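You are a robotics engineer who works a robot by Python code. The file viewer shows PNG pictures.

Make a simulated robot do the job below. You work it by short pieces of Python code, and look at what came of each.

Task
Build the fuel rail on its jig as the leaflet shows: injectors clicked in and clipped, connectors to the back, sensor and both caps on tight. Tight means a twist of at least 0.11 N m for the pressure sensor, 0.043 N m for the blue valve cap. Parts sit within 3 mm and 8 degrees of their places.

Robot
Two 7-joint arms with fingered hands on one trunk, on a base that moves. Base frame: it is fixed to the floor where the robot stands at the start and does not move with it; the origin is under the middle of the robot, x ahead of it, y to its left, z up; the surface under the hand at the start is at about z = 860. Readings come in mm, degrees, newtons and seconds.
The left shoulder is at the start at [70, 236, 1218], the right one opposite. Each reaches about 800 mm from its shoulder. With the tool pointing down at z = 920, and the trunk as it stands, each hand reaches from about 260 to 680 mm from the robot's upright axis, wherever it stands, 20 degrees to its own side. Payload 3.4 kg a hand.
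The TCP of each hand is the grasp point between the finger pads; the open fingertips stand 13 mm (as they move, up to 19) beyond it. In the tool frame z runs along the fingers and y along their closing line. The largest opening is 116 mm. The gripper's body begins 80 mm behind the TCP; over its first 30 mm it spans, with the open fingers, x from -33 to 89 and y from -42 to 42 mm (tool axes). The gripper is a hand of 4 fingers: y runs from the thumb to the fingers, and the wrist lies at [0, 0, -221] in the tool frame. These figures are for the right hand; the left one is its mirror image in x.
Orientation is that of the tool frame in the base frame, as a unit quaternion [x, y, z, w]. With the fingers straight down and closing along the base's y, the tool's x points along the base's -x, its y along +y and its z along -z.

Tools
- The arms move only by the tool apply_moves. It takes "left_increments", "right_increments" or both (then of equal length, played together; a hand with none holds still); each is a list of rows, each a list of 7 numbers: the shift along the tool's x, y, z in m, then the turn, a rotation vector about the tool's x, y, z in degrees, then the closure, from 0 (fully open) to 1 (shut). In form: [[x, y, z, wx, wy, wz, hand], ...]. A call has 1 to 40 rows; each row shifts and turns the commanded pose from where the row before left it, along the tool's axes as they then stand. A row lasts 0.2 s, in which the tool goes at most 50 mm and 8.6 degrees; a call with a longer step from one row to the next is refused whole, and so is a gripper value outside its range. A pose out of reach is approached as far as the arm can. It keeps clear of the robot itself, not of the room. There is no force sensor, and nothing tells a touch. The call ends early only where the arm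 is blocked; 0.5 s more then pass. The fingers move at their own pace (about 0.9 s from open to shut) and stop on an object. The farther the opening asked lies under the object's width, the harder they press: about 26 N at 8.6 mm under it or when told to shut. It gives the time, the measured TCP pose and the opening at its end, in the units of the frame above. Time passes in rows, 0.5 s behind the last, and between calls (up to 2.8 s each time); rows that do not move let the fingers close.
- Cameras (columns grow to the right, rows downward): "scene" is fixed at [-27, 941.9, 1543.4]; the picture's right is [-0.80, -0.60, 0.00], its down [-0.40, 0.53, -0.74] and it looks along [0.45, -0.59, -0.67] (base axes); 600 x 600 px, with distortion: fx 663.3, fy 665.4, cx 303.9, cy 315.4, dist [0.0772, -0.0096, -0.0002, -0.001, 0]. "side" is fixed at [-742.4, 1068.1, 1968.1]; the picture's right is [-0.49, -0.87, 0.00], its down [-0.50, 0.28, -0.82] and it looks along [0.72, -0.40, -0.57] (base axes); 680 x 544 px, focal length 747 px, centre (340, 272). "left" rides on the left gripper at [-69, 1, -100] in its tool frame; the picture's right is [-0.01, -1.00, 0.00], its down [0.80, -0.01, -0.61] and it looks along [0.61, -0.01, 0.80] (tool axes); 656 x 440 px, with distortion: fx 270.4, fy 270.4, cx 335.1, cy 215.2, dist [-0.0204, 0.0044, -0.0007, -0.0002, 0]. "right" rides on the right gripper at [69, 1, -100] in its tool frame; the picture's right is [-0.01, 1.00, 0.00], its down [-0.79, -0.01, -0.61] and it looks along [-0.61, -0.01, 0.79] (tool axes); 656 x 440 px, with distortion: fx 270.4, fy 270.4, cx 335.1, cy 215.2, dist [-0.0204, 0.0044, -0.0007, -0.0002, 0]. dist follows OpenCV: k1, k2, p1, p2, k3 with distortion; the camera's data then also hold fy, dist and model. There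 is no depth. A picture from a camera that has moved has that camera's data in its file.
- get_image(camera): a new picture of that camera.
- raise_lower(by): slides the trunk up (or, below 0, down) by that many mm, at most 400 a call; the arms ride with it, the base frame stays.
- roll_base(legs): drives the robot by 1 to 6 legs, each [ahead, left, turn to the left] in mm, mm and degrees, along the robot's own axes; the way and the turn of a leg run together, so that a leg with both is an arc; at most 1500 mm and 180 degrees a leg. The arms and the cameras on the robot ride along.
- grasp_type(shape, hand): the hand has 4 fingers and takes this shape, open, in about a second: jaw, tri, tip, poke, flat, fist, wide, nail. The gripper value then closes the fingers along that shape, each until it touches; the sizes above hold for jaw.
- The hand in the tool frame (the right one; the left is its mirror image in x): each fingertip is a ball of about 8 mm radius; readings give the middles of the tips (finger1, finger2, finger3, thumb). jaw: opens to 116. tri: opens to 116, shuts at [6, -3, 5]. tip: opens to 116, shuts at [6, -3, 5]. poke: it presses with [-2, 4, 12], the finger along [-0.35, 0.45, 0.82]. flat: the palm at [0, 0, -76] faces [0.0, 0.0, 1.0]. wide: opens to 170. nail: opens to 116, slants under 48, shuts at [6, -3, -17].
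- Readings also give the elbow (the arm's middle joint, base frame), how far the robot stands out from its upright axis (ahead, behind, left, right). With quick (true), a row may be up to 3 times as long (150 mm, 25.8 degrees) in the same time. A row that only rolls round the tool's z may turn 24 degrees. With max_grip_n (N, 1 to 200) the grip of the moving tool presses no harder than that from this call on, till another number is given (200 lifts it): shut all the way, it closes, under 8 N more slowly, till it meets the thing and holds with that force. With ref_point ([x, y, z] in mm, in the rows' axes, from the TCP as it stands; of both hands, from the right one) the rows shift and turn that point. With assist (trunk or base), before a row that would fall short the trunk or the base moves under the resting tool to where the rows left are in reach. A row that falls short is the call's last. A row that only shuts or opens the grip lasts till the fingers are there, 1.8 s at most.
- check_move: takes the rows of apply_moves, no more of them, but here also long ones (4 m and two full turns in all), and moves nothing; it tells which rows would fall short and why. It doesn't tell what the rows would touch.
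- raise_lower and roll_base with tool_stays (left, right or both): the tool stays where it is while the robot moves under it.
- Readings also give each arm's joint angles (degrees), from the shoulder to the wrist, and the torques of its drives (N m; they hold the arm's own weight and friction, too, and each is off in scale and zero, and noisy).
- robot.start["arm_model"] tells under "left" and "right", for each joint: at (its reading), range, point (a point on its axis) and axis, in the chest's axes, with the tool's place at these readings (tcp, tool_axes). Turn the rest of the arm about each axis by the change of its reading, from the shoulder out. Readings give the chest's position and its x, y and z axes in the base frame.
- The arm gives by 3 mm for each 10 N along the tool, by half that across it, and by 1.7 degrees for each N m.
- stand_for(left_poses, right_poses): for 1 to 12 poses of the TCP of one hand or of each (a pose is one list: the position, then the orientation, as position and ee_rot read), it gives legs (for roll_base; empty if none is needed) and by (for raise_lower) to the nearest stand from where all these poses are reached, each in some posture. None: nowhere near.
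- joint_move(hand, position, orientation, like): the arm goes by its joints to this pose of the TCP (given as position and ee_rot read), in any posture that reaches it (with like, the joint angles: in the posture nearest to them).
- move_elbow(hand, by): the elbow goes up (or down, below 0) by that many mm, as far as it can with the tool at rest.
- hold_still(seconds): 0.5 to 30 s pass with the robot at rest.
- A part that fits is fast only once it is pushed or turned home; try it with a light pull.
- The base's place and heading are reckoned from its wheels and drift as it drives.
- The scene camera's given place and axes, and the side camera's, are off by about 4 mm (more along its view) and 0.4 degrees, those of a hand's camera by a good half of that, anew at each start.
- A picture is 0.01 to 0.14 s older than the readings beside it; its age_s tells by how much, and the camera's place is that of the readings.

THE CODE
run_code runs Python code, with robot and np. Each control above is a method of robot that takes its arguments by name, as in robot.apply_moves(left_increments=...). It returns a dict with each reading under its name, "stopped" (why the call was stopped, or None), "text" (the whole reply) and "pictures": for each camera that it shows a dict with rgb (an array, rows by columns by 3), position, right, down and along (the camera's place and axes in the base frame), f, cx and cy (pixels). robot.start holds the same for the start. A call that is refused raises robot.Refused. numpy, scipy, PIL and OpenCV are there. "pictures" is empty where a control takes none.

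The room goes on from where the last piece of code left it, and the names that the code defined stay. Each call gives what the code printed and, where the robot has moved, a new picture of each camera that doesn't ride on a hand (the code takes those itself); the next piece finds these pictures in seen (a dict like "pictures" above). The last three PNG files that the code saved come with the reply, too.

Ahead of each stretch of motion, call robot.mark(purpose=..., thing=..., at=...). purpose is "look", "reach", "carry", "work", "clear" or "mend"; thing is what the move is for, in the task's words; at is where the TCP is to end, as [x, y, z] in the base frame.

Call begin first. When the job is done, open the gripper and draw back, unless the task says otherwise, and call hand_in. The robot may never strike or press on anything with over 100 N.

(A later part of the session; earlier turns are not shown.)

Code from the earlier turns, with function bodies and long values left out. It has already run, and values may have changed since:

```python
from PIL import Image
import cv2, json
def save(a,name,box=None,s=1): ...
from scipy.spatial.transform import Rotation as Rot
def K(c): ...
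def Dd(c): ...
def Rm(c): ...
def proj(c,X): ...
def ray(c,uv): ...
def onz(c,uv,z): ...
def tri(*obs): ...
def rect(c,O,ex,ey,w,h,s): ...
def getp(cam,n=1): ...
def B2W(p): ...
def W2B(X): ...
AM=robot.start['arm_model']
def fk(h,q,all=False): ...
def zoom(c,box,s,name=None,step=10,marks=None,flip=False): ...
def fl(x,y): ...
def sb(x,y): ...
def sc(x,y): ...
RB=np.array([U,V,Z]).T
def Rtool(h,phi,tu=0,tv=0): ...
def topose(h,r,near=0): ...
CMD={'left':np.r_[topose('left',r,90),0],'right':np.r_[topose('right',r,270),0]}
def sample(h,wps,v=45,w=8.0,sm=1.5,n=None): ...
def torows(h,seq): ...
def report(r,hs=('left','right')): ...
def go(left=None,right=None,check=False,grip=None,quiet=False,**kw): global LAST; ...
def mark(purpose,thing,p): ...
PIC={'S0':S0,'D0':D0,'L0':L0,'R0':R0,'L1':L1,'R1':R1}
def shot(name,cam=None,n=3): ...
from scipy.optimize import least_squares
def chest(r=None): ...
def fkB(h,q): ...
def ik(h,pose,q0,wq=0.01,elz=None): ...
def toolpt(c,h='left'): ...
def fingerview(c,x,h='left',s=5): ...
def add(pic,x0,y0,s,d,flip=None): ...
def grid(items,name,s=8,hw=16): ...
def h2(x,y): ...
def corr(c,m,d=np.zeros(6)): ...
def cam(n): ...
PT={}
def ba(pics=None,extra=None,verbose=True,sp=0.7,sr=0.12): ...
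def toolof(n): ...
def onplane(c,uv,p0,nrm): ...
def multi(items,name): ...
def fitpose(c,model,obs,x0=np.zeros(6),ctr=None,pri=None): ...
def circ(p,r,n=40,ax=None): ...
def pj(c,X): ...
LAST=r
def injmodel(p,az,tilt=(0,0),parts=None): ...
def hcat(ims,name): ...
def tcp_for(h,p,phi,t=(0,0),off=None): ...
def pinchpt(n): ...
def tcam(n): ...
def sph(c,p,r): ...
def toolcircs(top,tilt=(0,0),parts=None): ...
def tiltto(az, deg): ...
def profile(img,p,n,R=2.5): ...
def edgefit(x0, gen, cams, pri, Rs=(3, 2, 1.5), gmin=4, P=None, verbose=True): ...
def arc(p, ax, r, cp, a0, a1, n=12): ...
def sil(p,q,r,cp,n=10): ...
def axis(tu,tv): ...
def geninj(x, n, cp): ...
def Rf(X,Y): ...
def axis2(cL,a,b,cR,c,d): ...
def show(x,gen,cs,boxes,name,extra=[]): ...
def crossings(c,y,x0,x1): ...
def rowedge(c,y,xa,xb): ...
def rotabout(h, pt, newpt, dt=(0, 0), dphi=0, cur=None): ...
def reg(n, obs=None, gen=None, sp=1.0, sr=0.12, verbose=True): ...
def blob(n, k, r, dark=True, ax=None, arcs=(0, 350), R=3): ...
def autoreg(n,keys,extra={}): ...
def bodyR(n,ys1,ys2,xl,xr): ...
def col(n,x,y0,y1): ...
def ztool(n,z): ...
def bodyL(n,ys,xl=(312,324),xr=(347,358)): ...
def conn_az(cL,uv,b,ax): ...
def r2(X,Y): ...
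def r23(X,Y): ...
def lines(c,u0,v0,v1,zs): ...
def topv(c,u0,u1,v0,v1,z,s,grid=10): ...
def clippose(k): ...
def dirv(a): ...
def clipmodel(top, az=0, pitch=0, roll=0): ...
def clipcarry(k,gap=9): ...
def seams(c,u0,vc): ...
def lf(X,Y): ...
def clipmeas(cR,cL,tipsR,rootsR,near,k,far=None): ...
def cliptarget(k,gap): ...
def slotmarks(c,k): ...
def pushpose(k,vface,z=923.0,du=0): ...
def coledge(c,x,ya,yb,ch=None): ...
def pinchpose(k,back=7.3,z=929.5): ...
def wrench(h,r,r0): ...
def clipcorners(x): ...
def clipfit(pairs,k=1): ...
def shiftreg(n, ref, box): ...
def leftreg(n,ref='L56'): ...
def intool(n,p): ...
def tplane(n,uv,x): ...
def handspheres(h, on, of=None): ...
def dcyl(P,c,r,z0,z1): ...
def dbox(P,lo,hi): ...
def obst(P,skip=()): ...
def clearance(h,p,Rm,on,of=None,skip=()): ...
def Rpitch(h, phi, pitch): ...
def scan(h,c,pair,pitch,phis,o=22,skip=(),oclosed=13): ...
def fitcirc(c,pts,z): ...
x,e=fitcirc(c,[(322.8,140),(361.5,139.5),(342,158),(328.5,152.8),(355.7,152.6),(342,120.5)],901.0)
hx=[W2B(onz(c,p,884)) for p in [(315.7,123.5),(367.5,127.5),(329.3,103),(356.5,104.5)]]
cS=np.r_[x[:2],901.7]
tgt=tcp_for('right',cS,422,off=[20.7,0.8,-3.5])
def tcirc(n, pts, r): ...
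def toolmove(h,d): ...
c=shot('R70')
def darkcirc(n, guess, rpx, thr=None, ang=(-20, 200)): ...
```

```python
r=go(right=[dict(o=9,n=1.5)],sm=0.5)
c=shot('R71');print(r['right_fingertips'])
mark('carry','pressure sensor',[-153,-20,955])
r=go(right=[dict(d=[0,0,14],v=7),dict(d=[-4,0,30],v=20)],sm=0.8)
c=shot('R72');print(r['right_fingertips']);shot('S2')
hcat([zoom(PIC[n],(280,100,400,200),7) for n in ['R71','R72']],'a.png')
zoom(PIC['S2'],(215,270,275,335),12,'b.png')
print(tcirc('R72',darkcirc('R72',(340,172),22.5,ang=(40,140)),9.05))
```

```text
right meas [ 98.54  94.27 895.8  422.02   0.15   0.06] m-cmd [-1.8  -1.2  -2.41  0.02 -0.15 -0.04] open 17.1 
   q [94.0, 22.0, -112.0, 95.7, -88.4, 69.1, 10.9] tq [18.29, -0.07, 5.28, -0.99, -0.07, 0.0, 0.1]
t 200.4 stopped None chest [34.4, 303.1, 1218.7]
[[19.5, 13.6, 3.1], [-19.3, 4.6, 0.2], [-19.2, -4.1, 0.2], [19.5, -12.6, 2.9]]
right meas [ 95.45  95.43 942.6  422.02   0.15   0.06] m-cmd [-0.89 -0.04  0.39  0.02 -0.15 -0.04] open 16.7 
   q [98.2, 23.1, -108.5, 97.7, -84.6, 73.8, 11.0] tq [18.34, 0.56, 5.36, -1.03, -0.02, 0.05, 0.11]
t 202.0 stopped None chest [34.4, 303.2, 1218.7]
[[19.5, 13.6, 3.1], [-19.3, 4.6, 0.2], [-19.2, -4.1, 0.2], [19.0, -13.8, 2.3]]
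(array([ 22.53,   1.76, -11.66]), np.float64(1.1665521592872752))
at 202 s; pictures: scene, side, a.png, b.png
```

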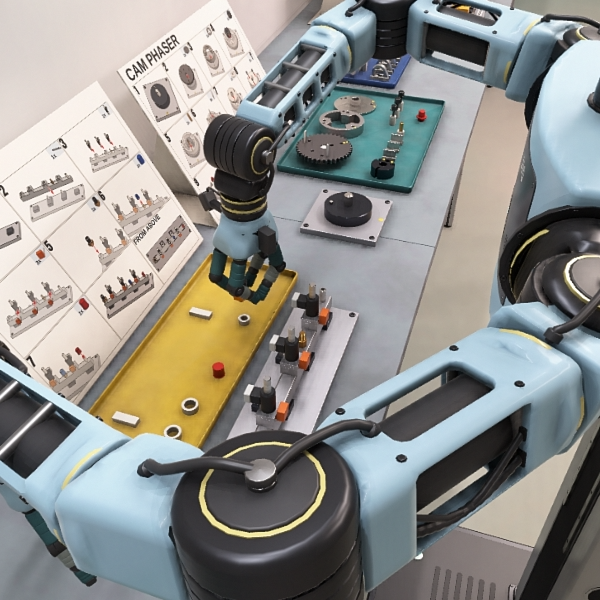

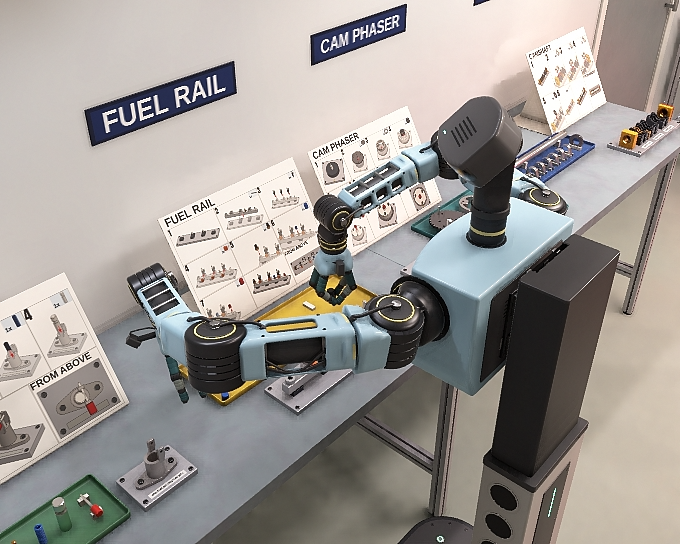

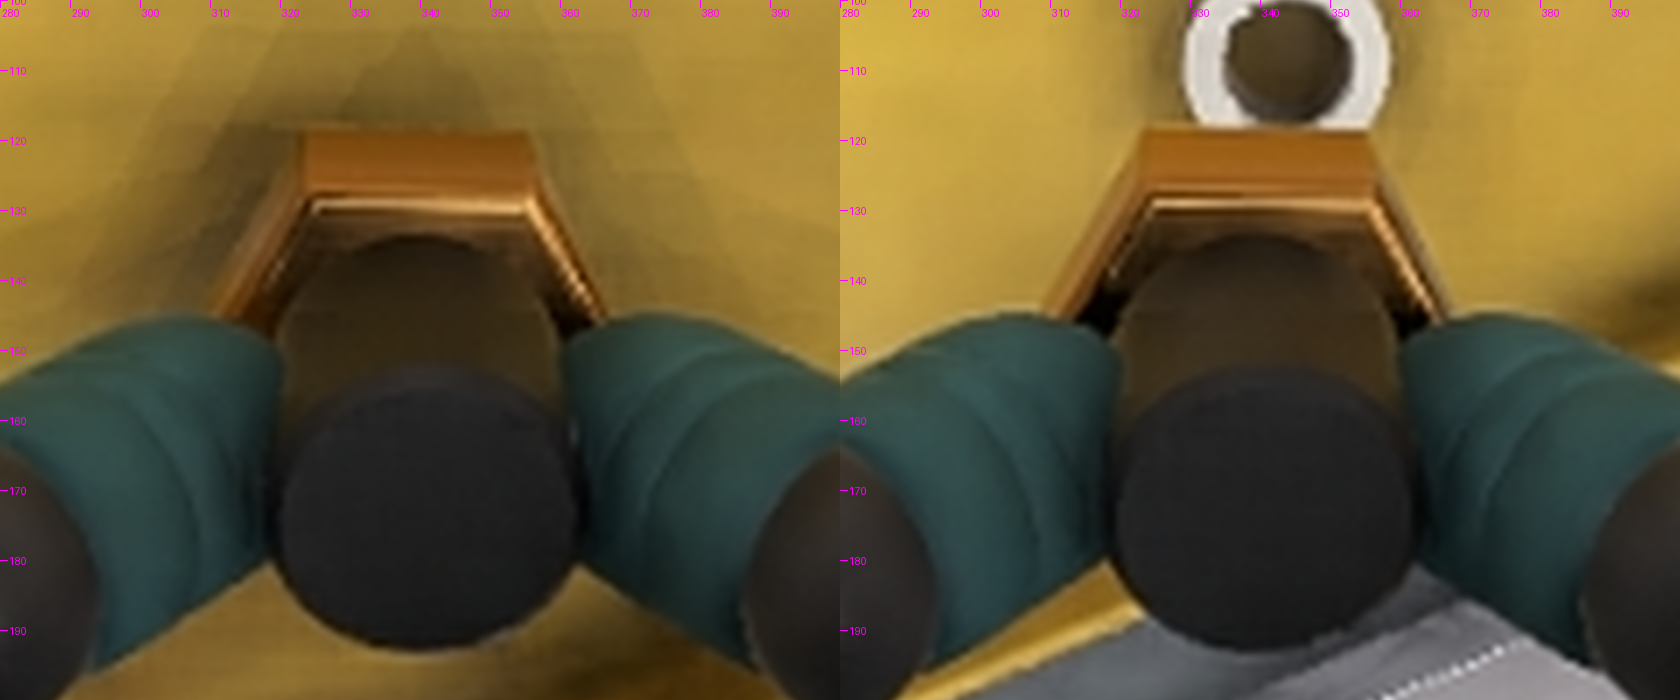

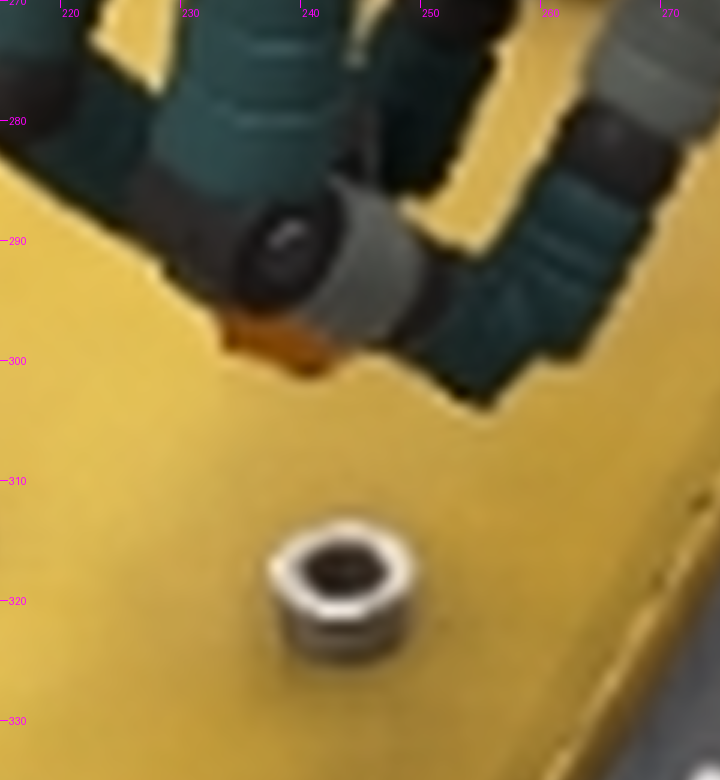

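```python
cL=cam('L72')
mk=[np.ravel(pj(cL,PT[k])) for k in ['sBL','sFL','jport','blue','pinL']]
zoom(PIC['L72'],(285,215,405,305),9,'a.png',marks=mk,flip=True)
def pathclear(h,wps,on,of,skip=(),**kw):
    s=sample(h,wps,**kw);return min((clearance(h,q[:3],Rtool(h,*q[3:6]),on,of,skip)+(i,) for i,q in enumerate(s)))
SAX=np.array([18.4,0.7])
pP=tcp_for('right',[-144.2,-3.5,925.5],422,off=[*SAX,34]);print(pP)
wp=[dict(p=[40,90,975]),dict(p=[-130,60,990]),dict(p=pP+[-3,8,22],v=35),dict(p=pP+[1,1,0],v=12)]
print(pathclear('right',wp,13,-5,skip=('sensor',)))
rr=go(right=wp,check=True)
```

```text
[-153.46  -19.42  959.5 ]
(np.float64(13.01496772575198), 'inj1', 10)
11 rows; right hand would fall short: row 8, 9 (row 8: joint 2 at its end (1 is at the shoulder); short by 4.0 mm and 0.0 degrees; the last pose is in reach with the trunk moved by -50.0 mm; with assist the robot looks for a place from which the rows are in reach)
right fingertips at the last pose, as now bent (base frame): [[300.0, 586.0, 955.0], [264.0, 601.0, 958.0], [265.0, 611.0, 958.0], [304.0, 614.0, 955.0]]
at 202 s; pictures: scene, side, a.png
```

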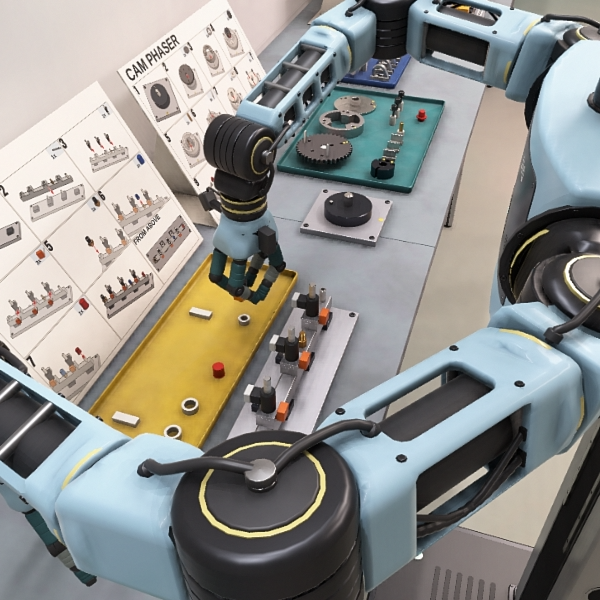

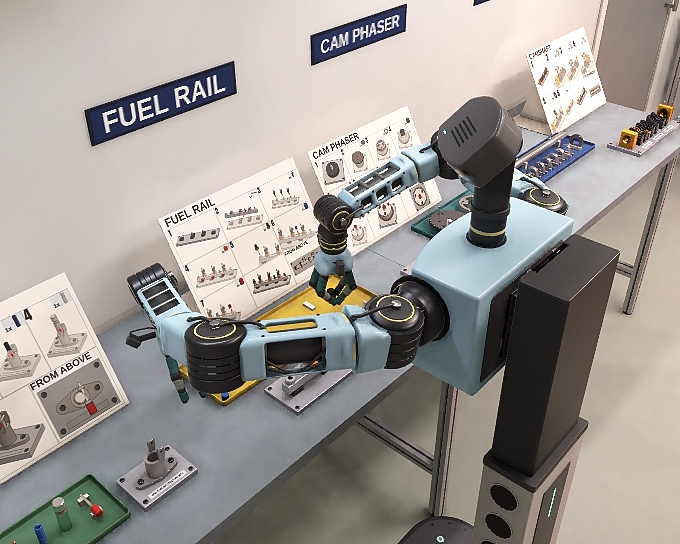

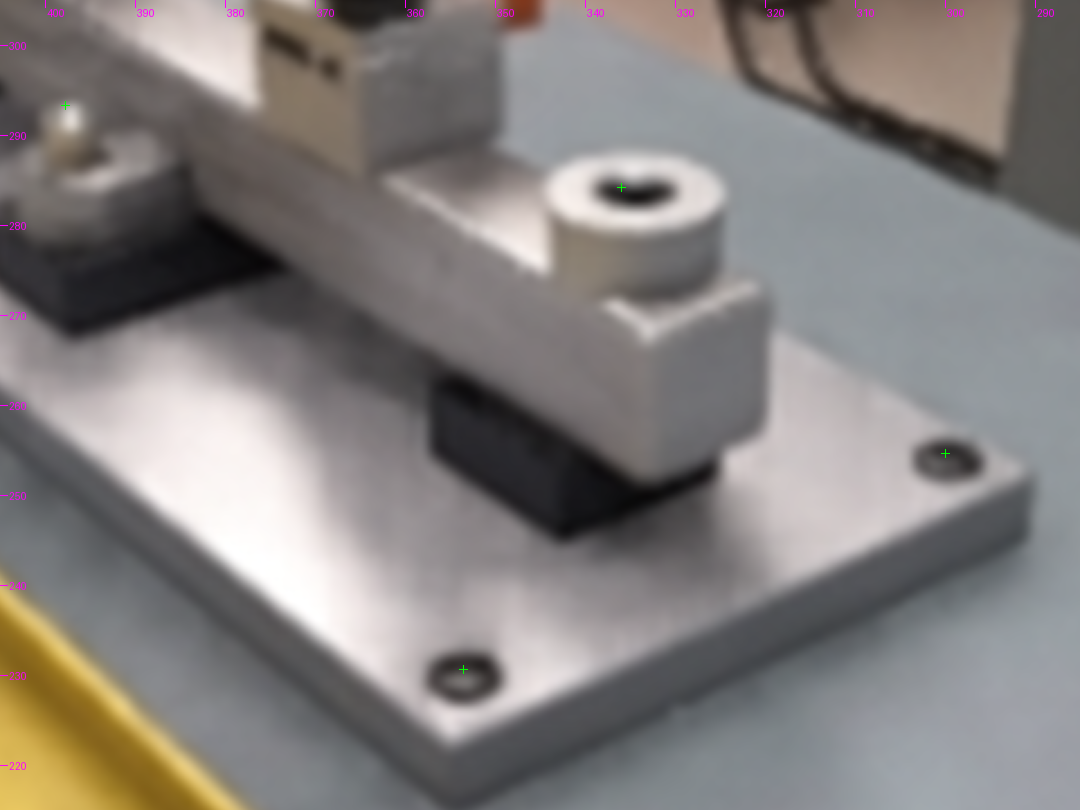

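```python
print(AM['right']['range'],AM['left']['range'])
cL=reg('L72',dict(sBL=(353.5,229.7),sFL=(299.7,253.8)))
print('port',W2B(onz(cL,(334.5,283.9),915.5)))
def posel(h,p,phi,t=(0,0)):
    return [*B2W(p),*Rot.from_matrix(RB@Rtool(h,phi,*t)).as_quat()]
PORT=np.array([-144.2,-3.8])
poses=[posel('right',tcp_for('right',[*PORT,z],ph,off=[*SAX,34]),ph) for ph,z in ((422,926),(422,908),(390,908),(360,906),(330,906),(305,906),(305,960))]
print(robot.stand_for(right_poses=poses)['text'])
q0=np.array(LAST['right_joint angles'])
for ph in (422,360,305):
    p=tcp_for('right',[*PORT,908],ph,off=[*SAX,34])
    for elz in (1260,1220,1180,1140):
        q,e=ik('right',np.r_[p,ph,0,0],np.array([98,-13,-106,90,-88,73,20+450-ph]),elz=elz);print(ph,elz,q,round(e,2),fkB('right',q)[2][3])
```

```text
[[-66.0, 170.0], [-23.0, 147.0], [-147.0, 147.0], [2.0, 144.0], [-164.0, 164.0], [-115.0, 115.0], [-172.0, 172.0]] [[-66.0, 170.0], [-23.0, 147.0], [-147.0, 147.0], [2.0, 144.0], [-164.0, 164.0], [-115.0, 115.0], [-172.0, 172.0]]
L72 reg [-0.07 -0.47  0.46 -0.05  0.01  0.02] {'sBL': [-0.1, 0.1], 'sFL': [0.1, 0.1]}
port [-143.99   -3.63  915.5 ]
legs: [[75.0, 75.0, 0.0]]
by: 0.0
422 1260 [  97.7   -23.   -106.86   70.7   -76.59   71.66   29.1 ] 6.69 [ 154.43  -43.62 1242.44]
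422 1220 [  90.3   -23.   -100.77   68.25  -85.85   78.85   29.2 ] 3.53 [ 153.74  -42.87 1214.31]
422 1180 [ 80.97 -23.   -92.46  66.76 -98.2   87.2   28.42] 1.63 [ 153.3   -46.31 1179.42]
422 1140 [  70.79  -23.    -83.25   67.31 -112.07   95.18   26.41] 2.3 [ 153.5   -55.4  1142.45]
360 1260 [  95.66  -23.   -105.72   67.19  -78.39   72.1    88.38] 10.72 [ 154.27  -43.05 1234.41]
360 1220 [ 88.78 -23.   -99.53  65.06 -87.53  78.6   88.31] 8.2 [ 153.64  -43.1  1208.52]
360 1180 [ 80.61 -23.   -91.69  63.94 -98.93  85.71  87.55] 6.87 [ 153.29  -46.5  1178.32]
360 1140 [  72.06  -23.    -83.44   64.5  -111.12   92.32   85.96] 7.47 [ 153.48  -53.79 1147.44]
305 1260 [  96.77  -23.   -107.52   64.94  -75.76   71.86  140.42] 8.33 [ 154.51  -43.19 1238.22]
305 1220 [  89.64  -23.   -100.65   62.43  -85.65   78.7   140.44] 5.5 [ 153.73  -42.94 1211.57]
305 1180 [ 80.79 -23.   -91.42  61.08 -98.68  86.48 139.68] 4.01 [ 153.29  -46.35 1179.21]
305 1140 [  71.52  -23.    -81.7    61.93 -112.64   93.61  137.93] 4.89 [ 153.59  -54.16 1146.07]
at 202 s; pictures: scene, side
```

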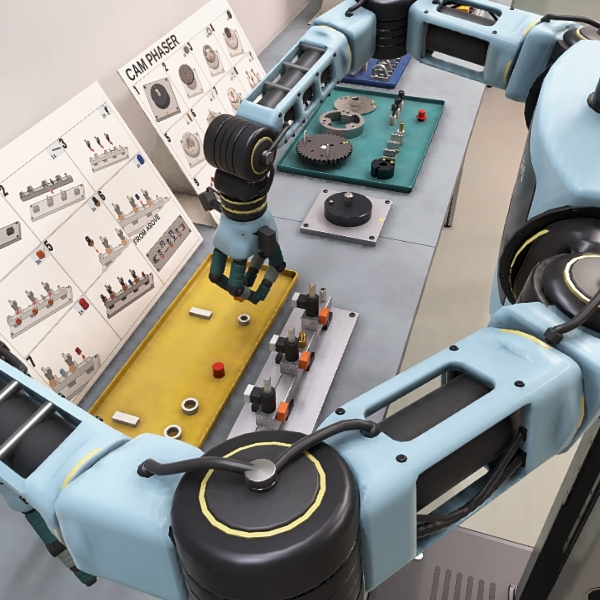

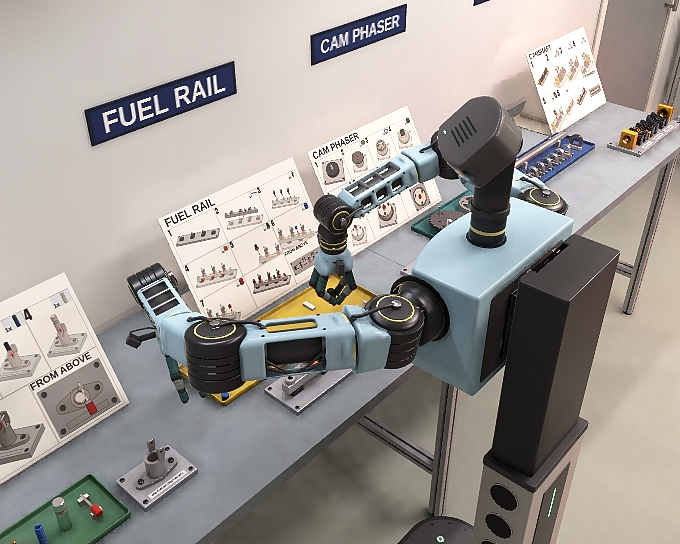

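```python
cD=shot('D2');cS_=shot('S3')
zoom(cD,(320,340,600,544),4,'a.png',step=20)
for p in [(435,513),(340,440)]: print(p,W2B(onz(cD,p,0)))
for p in [(367,512),(449,226)]: print(p,W2B(onz(cS_,p,0)))
for p in [(385,548),(410,521),(460,522),(520,545)]: print('base',p,[W2B(onz(cS_,p,z)).round() for z in (200,300)])
zoom(cS_,(330,430,600,600),4,'b.png',step=20)
print(LAST['text'][-330:])
```

```text
(435, 513) [388.25 -58.84   0.  ]
(340, 440) [413.51 367.13   0.  ]
(367, 512) [383.92 -58.75   0.  ]
(449, 226) [1760.78  -50.44    0.  ]
base (385, 548) [array([ 188., -136.,  200.]), array([ 131., -141.,  300.])]
base (410, 521) [array([ 269., -174.,  200.]), array([ 206., -177.,  300.])]
base (460, 522) [array([ 303., -280.,  200.]), array([ 237., -275.,  300.])]
base (520, 545) [array([ 290., -410.,  200.]), array([ 226., -395.,  300.])]
 1246.7]
right joints allow a turn about the tool's z of: [160.0, -180.0]
trunk travel left (down, up): [-725.0, 215.0]
robot x, y, heading: [32.5, 302.2, 19.1]
stands out: [565.0, 263.0, 532.0, 384.0]
chest position: [34.4, 303.2, 1218.7]
chest axes: [[0.9448, 0.3275, -0.0031], [-0.3275, 0.9448, -0.0012], [0.0026, 0.0021, 1.0]]
at 202 s; pictures: a.png, b.png
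```

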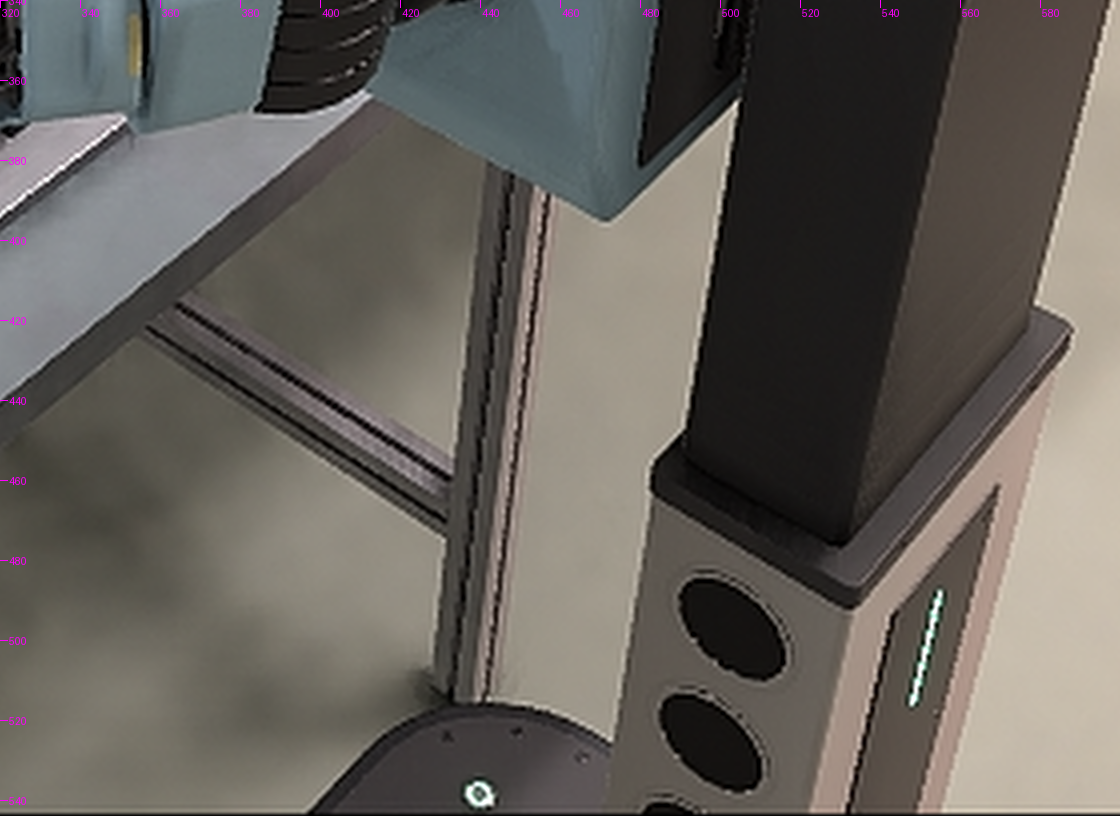

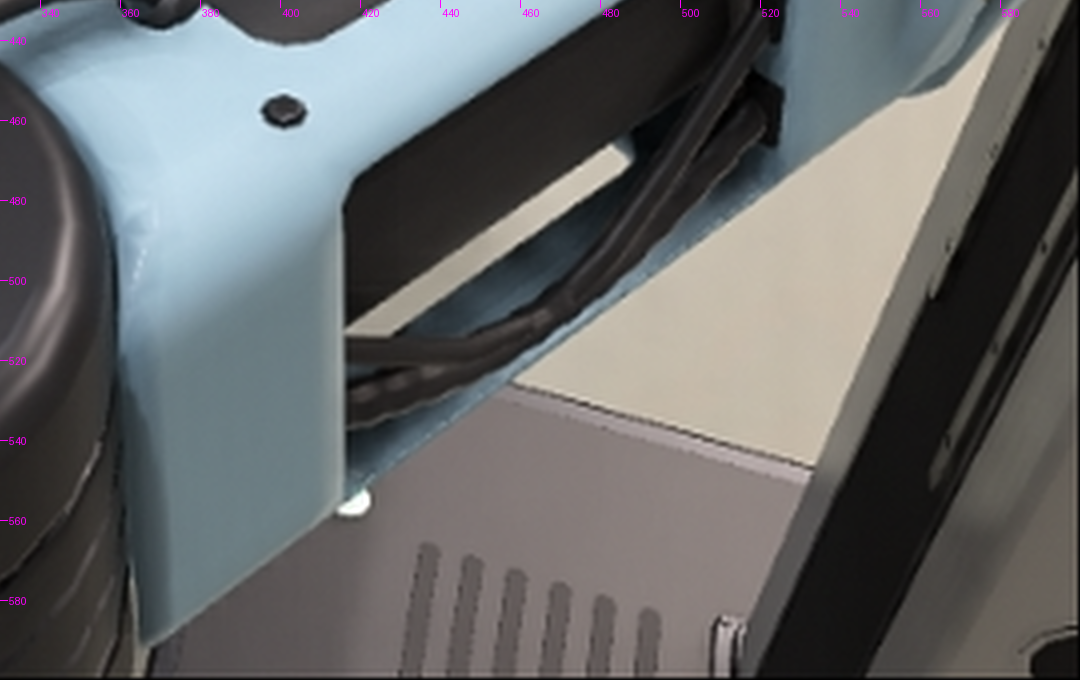

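```python
mark('carry','pressure sensor',[-153,-20,959])
b0=np.array(LAST['robot x, y, heading']);mL0=topose('left',LAST,140);mR0=topose('right',LAST,422)
r=robot.roll_base(legs=[[0,60,0]],tool_stays='left');LAST=r
print(r['text'][:300]);b1=np.array(r['robot x, y, heading']);print(b0,b1,r['stopped'])
mL1=topose('left',r,140);mR1=topose('right',r,422);print(mL1-mL0,mR1-mR0,W2B([*b1[:2],0])-W2B([*b0[:2],0]))
cL=shot('L73');cR=shot('R73')
cL=cam('L73')
zoom(PIC['L73'],(285,215,405,305),9,'a.png',marks=[np.ravel(pj(cL,PT[k])) for k in ['sBL','sFL','jport','blue','pinL']],flip=True)
Image.fromarray(cR['rgb']).resize((1312,880),Image.LANCZOS).save('b.png')
```

```text
time: 204.8
left_position: [371.6, 780.6, 960.9]
left_ee_rot: [-0.559, 0.82, -0.069, -0.101]
left_grip_width: 115.9
left_shape: tri
left_fingertips: [[-19.4, 66.8, 4.9], [18.6, 65.6, 5.0], [18.8, -66.2, 4.6], [-17.4, -66.0, 6.1]]
left_joint angles: [97.3, 57.4, -106.9, 89.7, -72.1, 81.7, -11.4]
left
[ 32.5 302.2  19.1] [ 14.7 359.8  19. ] None
[-0.73 -0.28  0.4   0.    0.    0.  ] [-60.74  -3.09  -0.5    0.     0.     0.  ] [-60.26   1.71   0.  ]
at 205 s; pictures: scene, side, a.png, b.png
```

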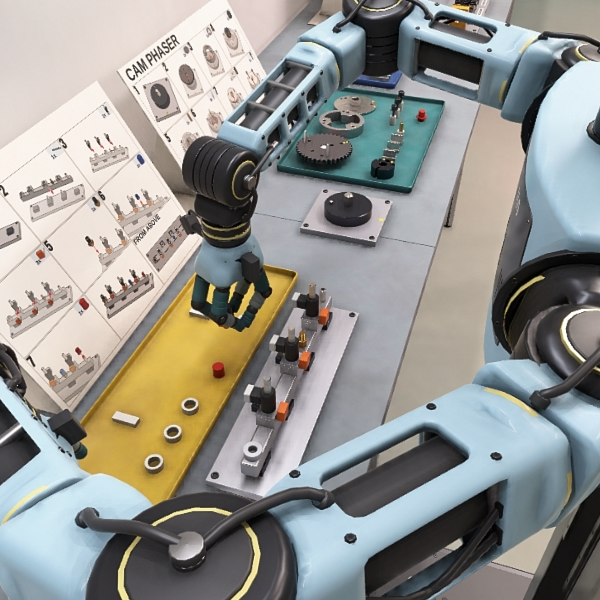

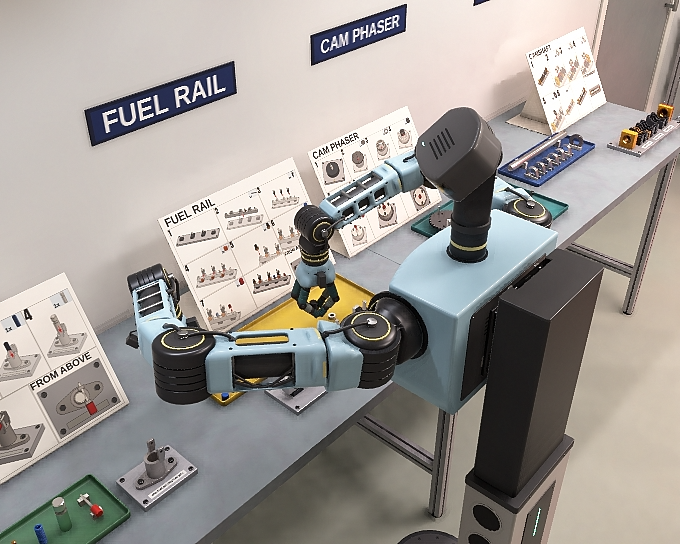

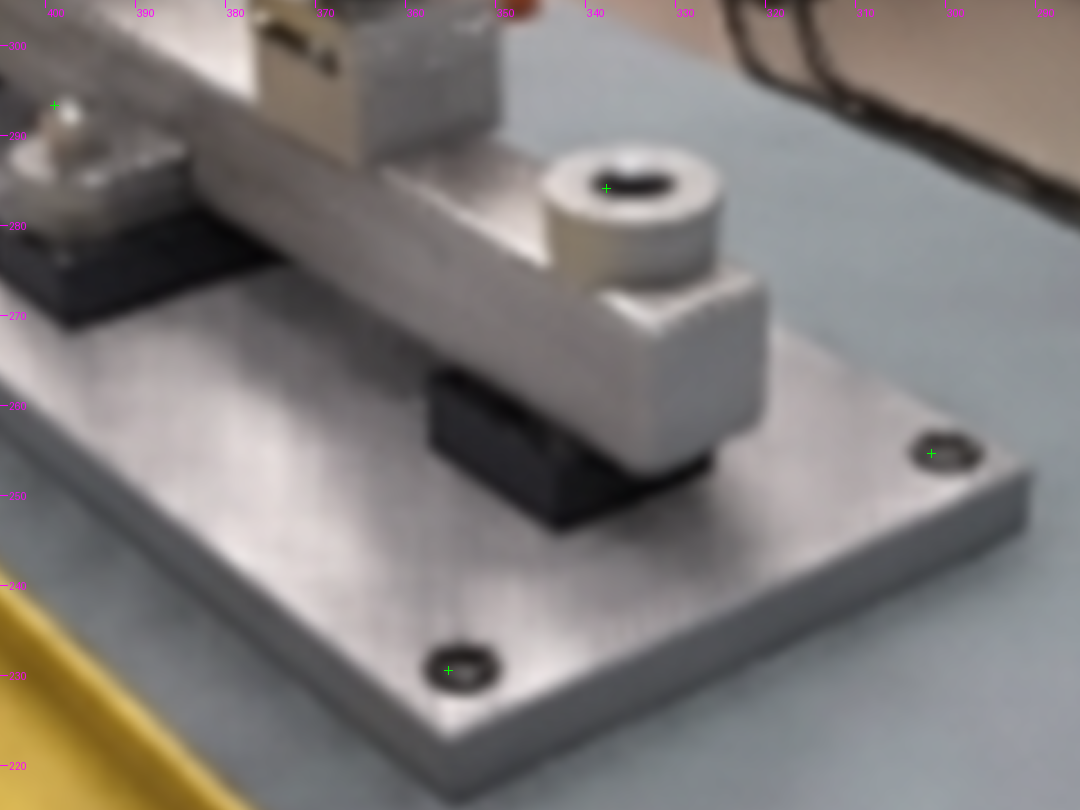

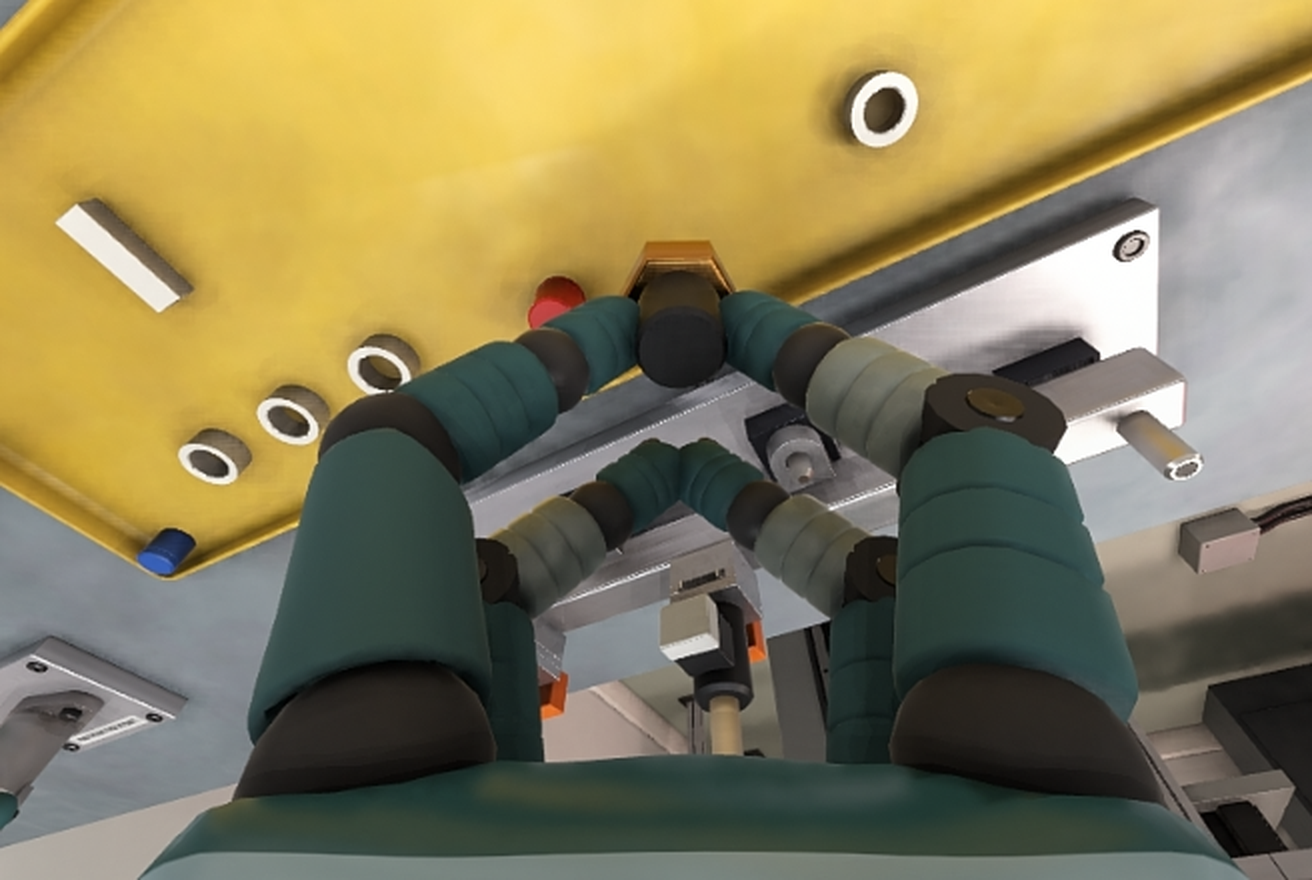

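```python
CMD['right'][:3]+=np.array([-60.5,-1.5,0])
pP=tcp_for('right',[-144.5,-3.9,925.5],422,off=[*SAX,34]);print(pP,CMD['right'],mR1)
wp=[dict(p=[-10,88,975]),dict(p=[-130,60,990]),dict(p=pP+[-3,8,22],v=35),dict(p=pP+[1,1,0],v=12)]
print(pathclear('right',wp,13,-5,skip=('sensor',)))
rr=go(right=wp,check=True)
if 'every row' in rr['text']:
    r=go(right=wp)
    cR=shot('R74');cL=shot('L74')
    zoom(cR,(260,50,420,210),6,'a.png')
    zoom(cL,(295,255,375,345),11,'b.png',flip=True)
```

```text
[-153.76  -19.82  959.5 ] [ 35.84  93.98 942.21 422.     0.3    0.1    0.92] [ 34.71  92.34 942.1  422.02   0.15   0.06]
(np.float64(13.472935336653606), 'inj1', 9)
10 rows; every row is in reach
right fingertips at the last pose, as now bent (base frame): [[300.0, 586.0, 957.0], [264.0, 601.0, 960.0], [266.0, 611.0, 960.0], [304.0, 614.0, 957.0]]
right meas [-152.49  -20.34  960.3   422.02    0.15    0.06] m-cmd [ 0.27 -1.52  0.8   0.02 -0.15 -0.04] open 15.3 
   q [97.9, -10.7, -102.5, 86.3, -81.3, 76.6, 33.5] tq [14.83, 1.25, 5.58, -1.41, -0.04, 0.0, 0.11]
t 207.4 stopped None chest [13.9, 360.1, 1219.1]
at 207 s; pictures: scene, side, a.png, b.png
```

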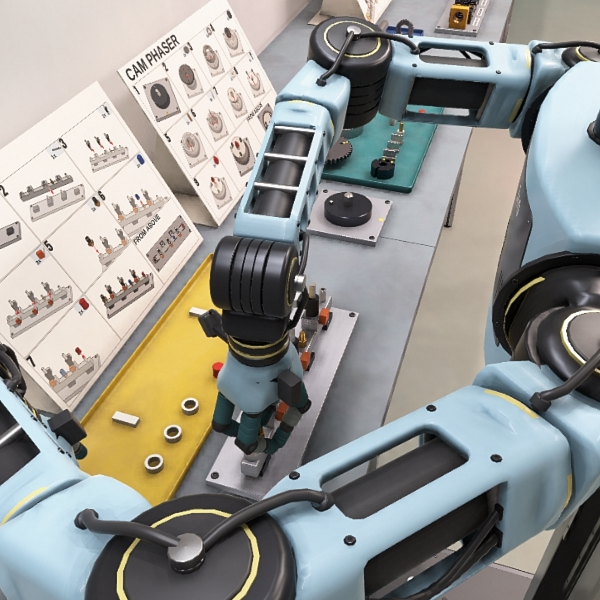

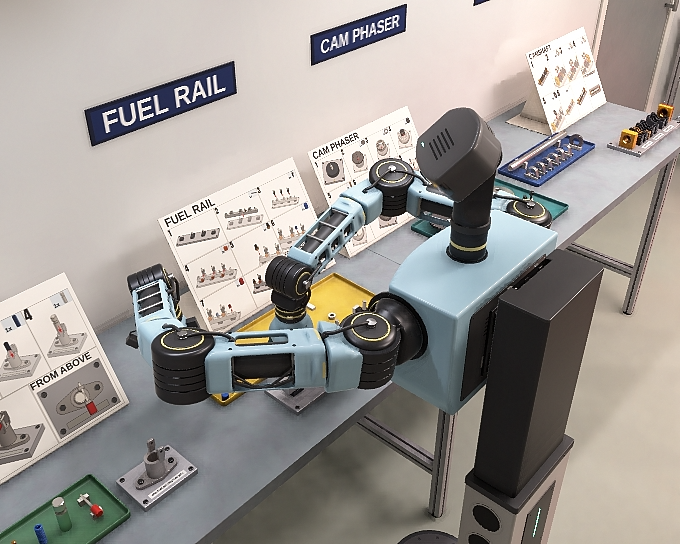

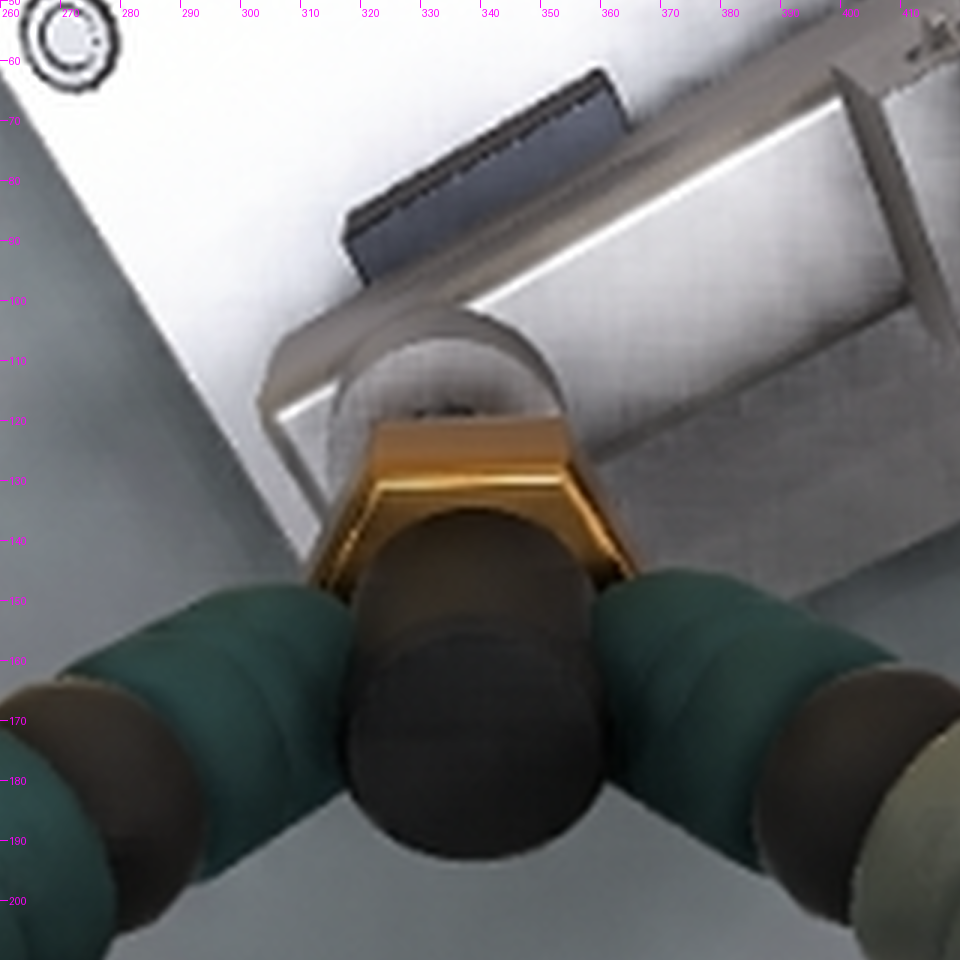

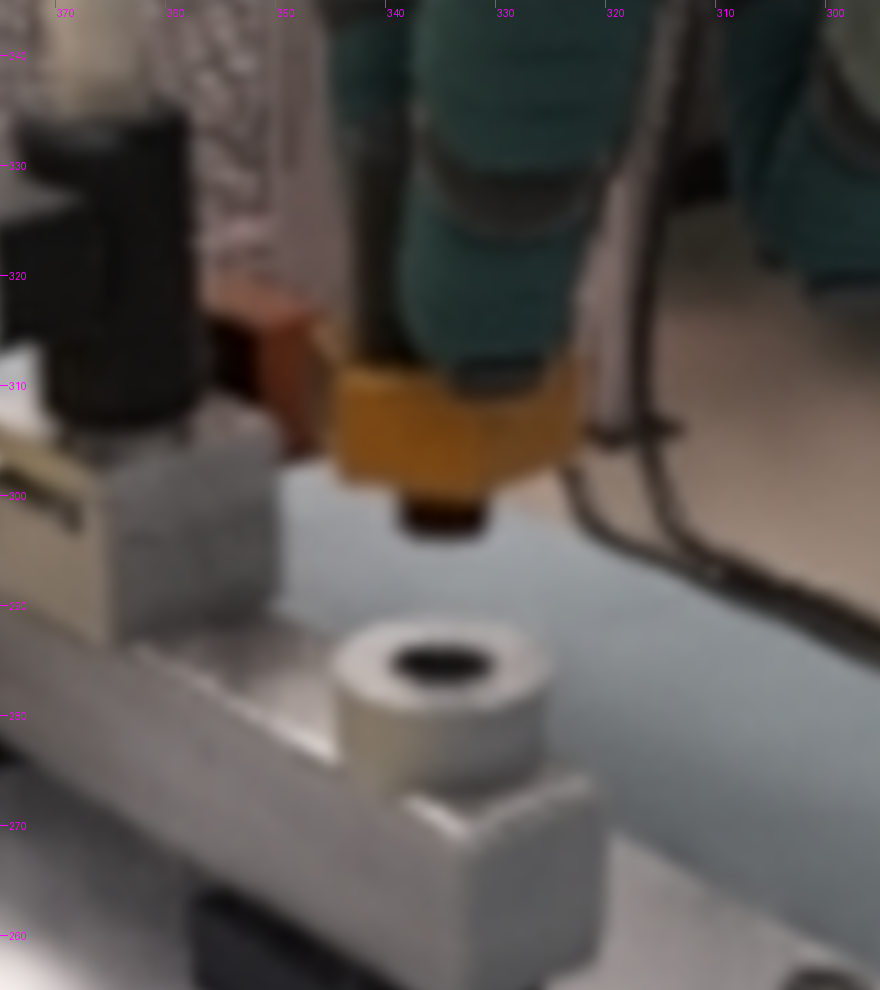

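```python
def tonz(n,uv,z):
    c=tcam(n);d=ray(c,uv);o=np.array(c['position']);return o+d*(z-o[2])/d[2]
P_=np.array([tonz('R74',p,44.8)[:2] for p in [(314.5,125),(317.3,114.5),(324,108.6),(334,106.3),(345,108.7),(351,114),(354,119)]])
s=least_squares(lambda x:np.linalg.norm(P_-x[:2],axis=1)-x[2],[19,0,11]);print('boss in tool',s.x,s.fun)
print('hex front edge',[tonz('R74',p,13.8) for p in [(321.8,127.3),(354.8,126.5)]],[tonz('R74',p,23.8) for p in [(322,120),(353.3,119.4)]])
print('top',tonz('R74',(338.7,173.5),-4.6),tonz('R74',(338.7,193.3),-4.6))
cL=reg('L74',dict(sBL=(353.7,230.7),sFL=(300,254.7)))
hp=W2B(onz(cL,(334.8,284.7),915.5));print(hp)
Rm=Rtool('right',*CMD['right'][3:6]);print('view',(hp-W2B(cL['position'])))
print('stub',onplane(cL,(334.7,297.3),hp-Rm@np.array([0,-1.9,0]),np.r_[(hp-W2B(cL['position']))[:2],0]))
```

```text
boss in tool [19.69 -1.13 10.93] [-0.17  0.23  0.09 -0.21 -0.02 -0.02  0.09]
hex front edge [array([30.52, -6.39, 13.8 ]), array([30.75,  7.39, 13.8 ])] [array([30.31, -6.69, 23.8 ]), array([30.47,  7.32, 23.8 ])]
top [18.75  0.47 -4.6 ] [ 9.6   0.47 -4.6 ]
L74 reg [ 1.16 -0.35 -0.07 -0.01 -0.03  0.07] {'sBL': [0.0, -0.0], 'sFL': [0.1, 0.0]}
[-144.03   -3.63  915.5 ]
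view [ 218.65 -181.19 -127.18]
Traceback (most recent call last):
  File "code136", line 10, in <module>
    print('stub',onplane(cL,(334.7,297.3),hp-Rm@np.array([0,-1.9,0]),np.r_[(hp-W2B(cL['position']))[:2],0]))
                 ~~~~~~~^^^^^^^^^^^^^^^^^^^^^^^^^^^^^^^^^^^^^^^^^^^^^^^^^^^^^^^^^^^^^^^^^^^^^^^^^^^^^^^^^^^
  File "code18", line 11, in onplane
    d=ray(c,uv)@RB;o=W2B(c['position']);return o+d*((np.asarray(p0)-o)@nrm)/(d@nrm)
      ~~~^^^^^^
  File "code2", line 21, in ray
    d=Rm(c).T@np.array([p[0],p[1],1]); return d/np.linalg.norm(d)
      ~~^^^
TypeError: 'numpy.ndarray' object is not callable
at 207 s; pictures: none, as the robot has not moved
```

```python
def Rm(c): return np.array([c['right'],c['down'],c['along']])
print(W2B(onz(cL,(334.8,284.7),915.5)))
print('stub',onplane(cL,(334.7,297.3),hp-toolmove('right',[0,-1.7,0]),np.r_[(hp-W2B(cL['position']))[:2],0]))
r0=LAST
r=go(right=[dict(d=toolmove('right',[0.7,-1.6,0])+[0,0,-6],v=4),dict(d=[0,0,-5.5],v=3)],sm=1.0)
cR=shot('R75');cL=shot('L75')
zoom(cR,(280,80,400,200),7,'a.png')
zoom(cL,(310,270,360,320),16,'b.png',flip=True)
```

```text
[-144.03   -3.63  915.5 ]
stub [-142.78   -4.73  929.38]
right meas [-154.44  -17.99  948.9   422.02    0.11   -0.05] m-cmd [-0.6  -0.54  0.89  0.02 -0.19 -0.15] open 14.6 
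   q [96.8, -11.4, -103.6, 85.2, -82.1, 75.6, 33.2] tq [15.71, 1.17, 5.44, -1.21, -0.02, 0.06, 0.15]
t 209.1 stopped None chest [14.0, 360.1, 1219.1]
at 209 s; pictures: scene, side, a.png, b.png
```

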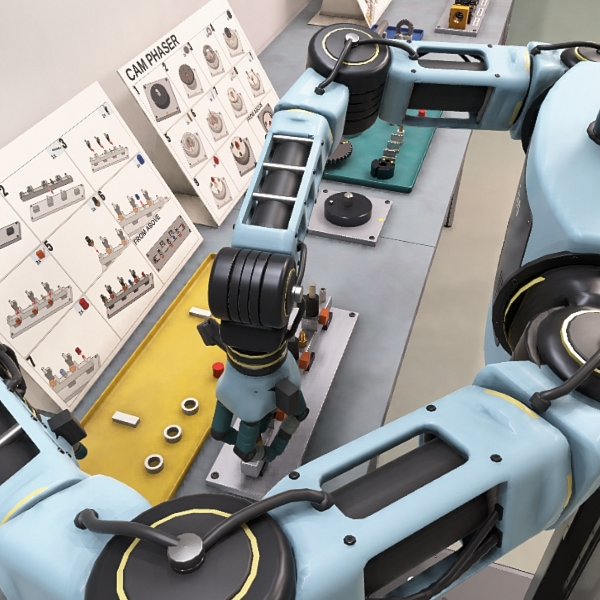

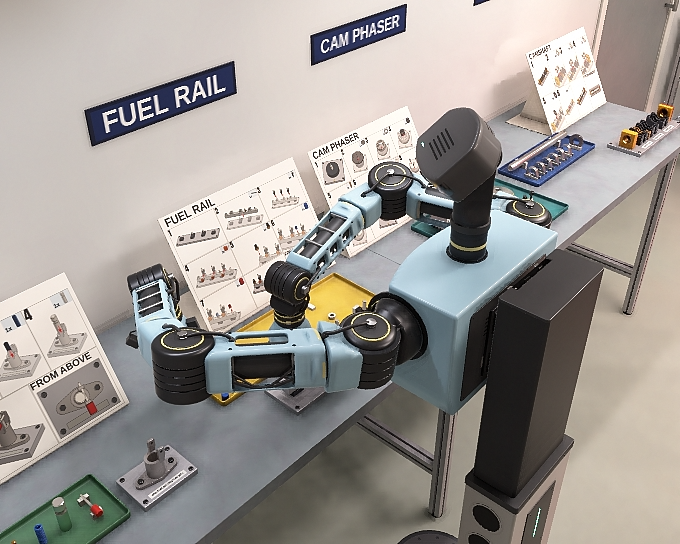

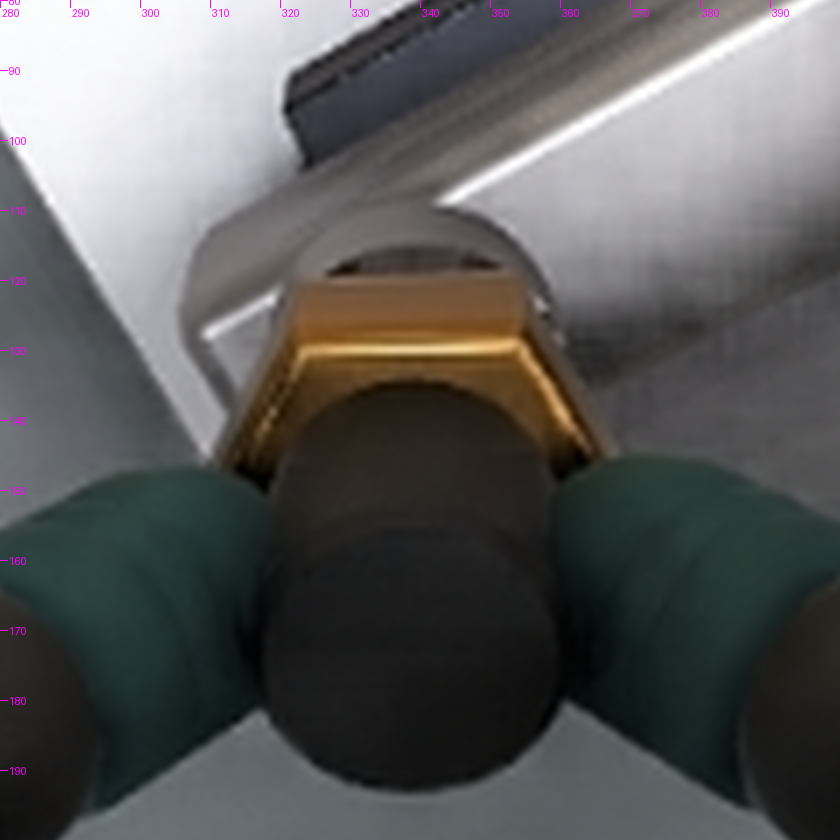

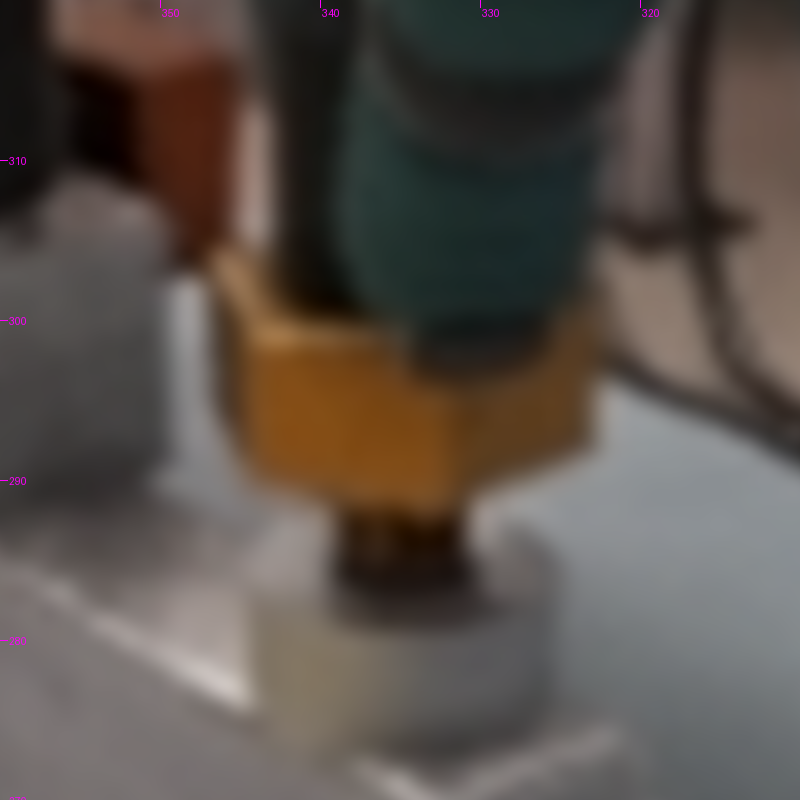

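```python
r0=LAST
r=go(right=[dict(d=toolmove('right',[0,0.4,0])+[0,0,-1.5],v=2),dict(d=[0,0,-6.5],v=2.5)],sm=1.0)
print(wrench('right',r,r0))
cR=shot('R76');cL=shot('L76')
zoom(cR,(280,80,400,200),7,'a.png')
hcat([zoom(PIC[n],(310,270,360,320),14,flip=True) for n in ['L75','L76']],'b.png')
```

```text
right meas [-153.11  -17.81  942.9   422.02    0.15    0.06] m-cmd [ 0.38 -0.17  2.89  0.02 -0.15 -0.04] open 14.8 
   q [96.2, -11.7, -104.3, 84.8, -82.7, 75.1, 33.2] tq [13.32, 0.12, 3.9, -1.27, -0.11, -0.23, 0.11]
t 210.7 stopped None chest [14.3, 359.1, 1218.8]
(array([-1.59,  0.34, -6.92]), array([-0.01, -0.04,  0.04]))
at 211 s; pictures: scene, side, a.png, b.png
```

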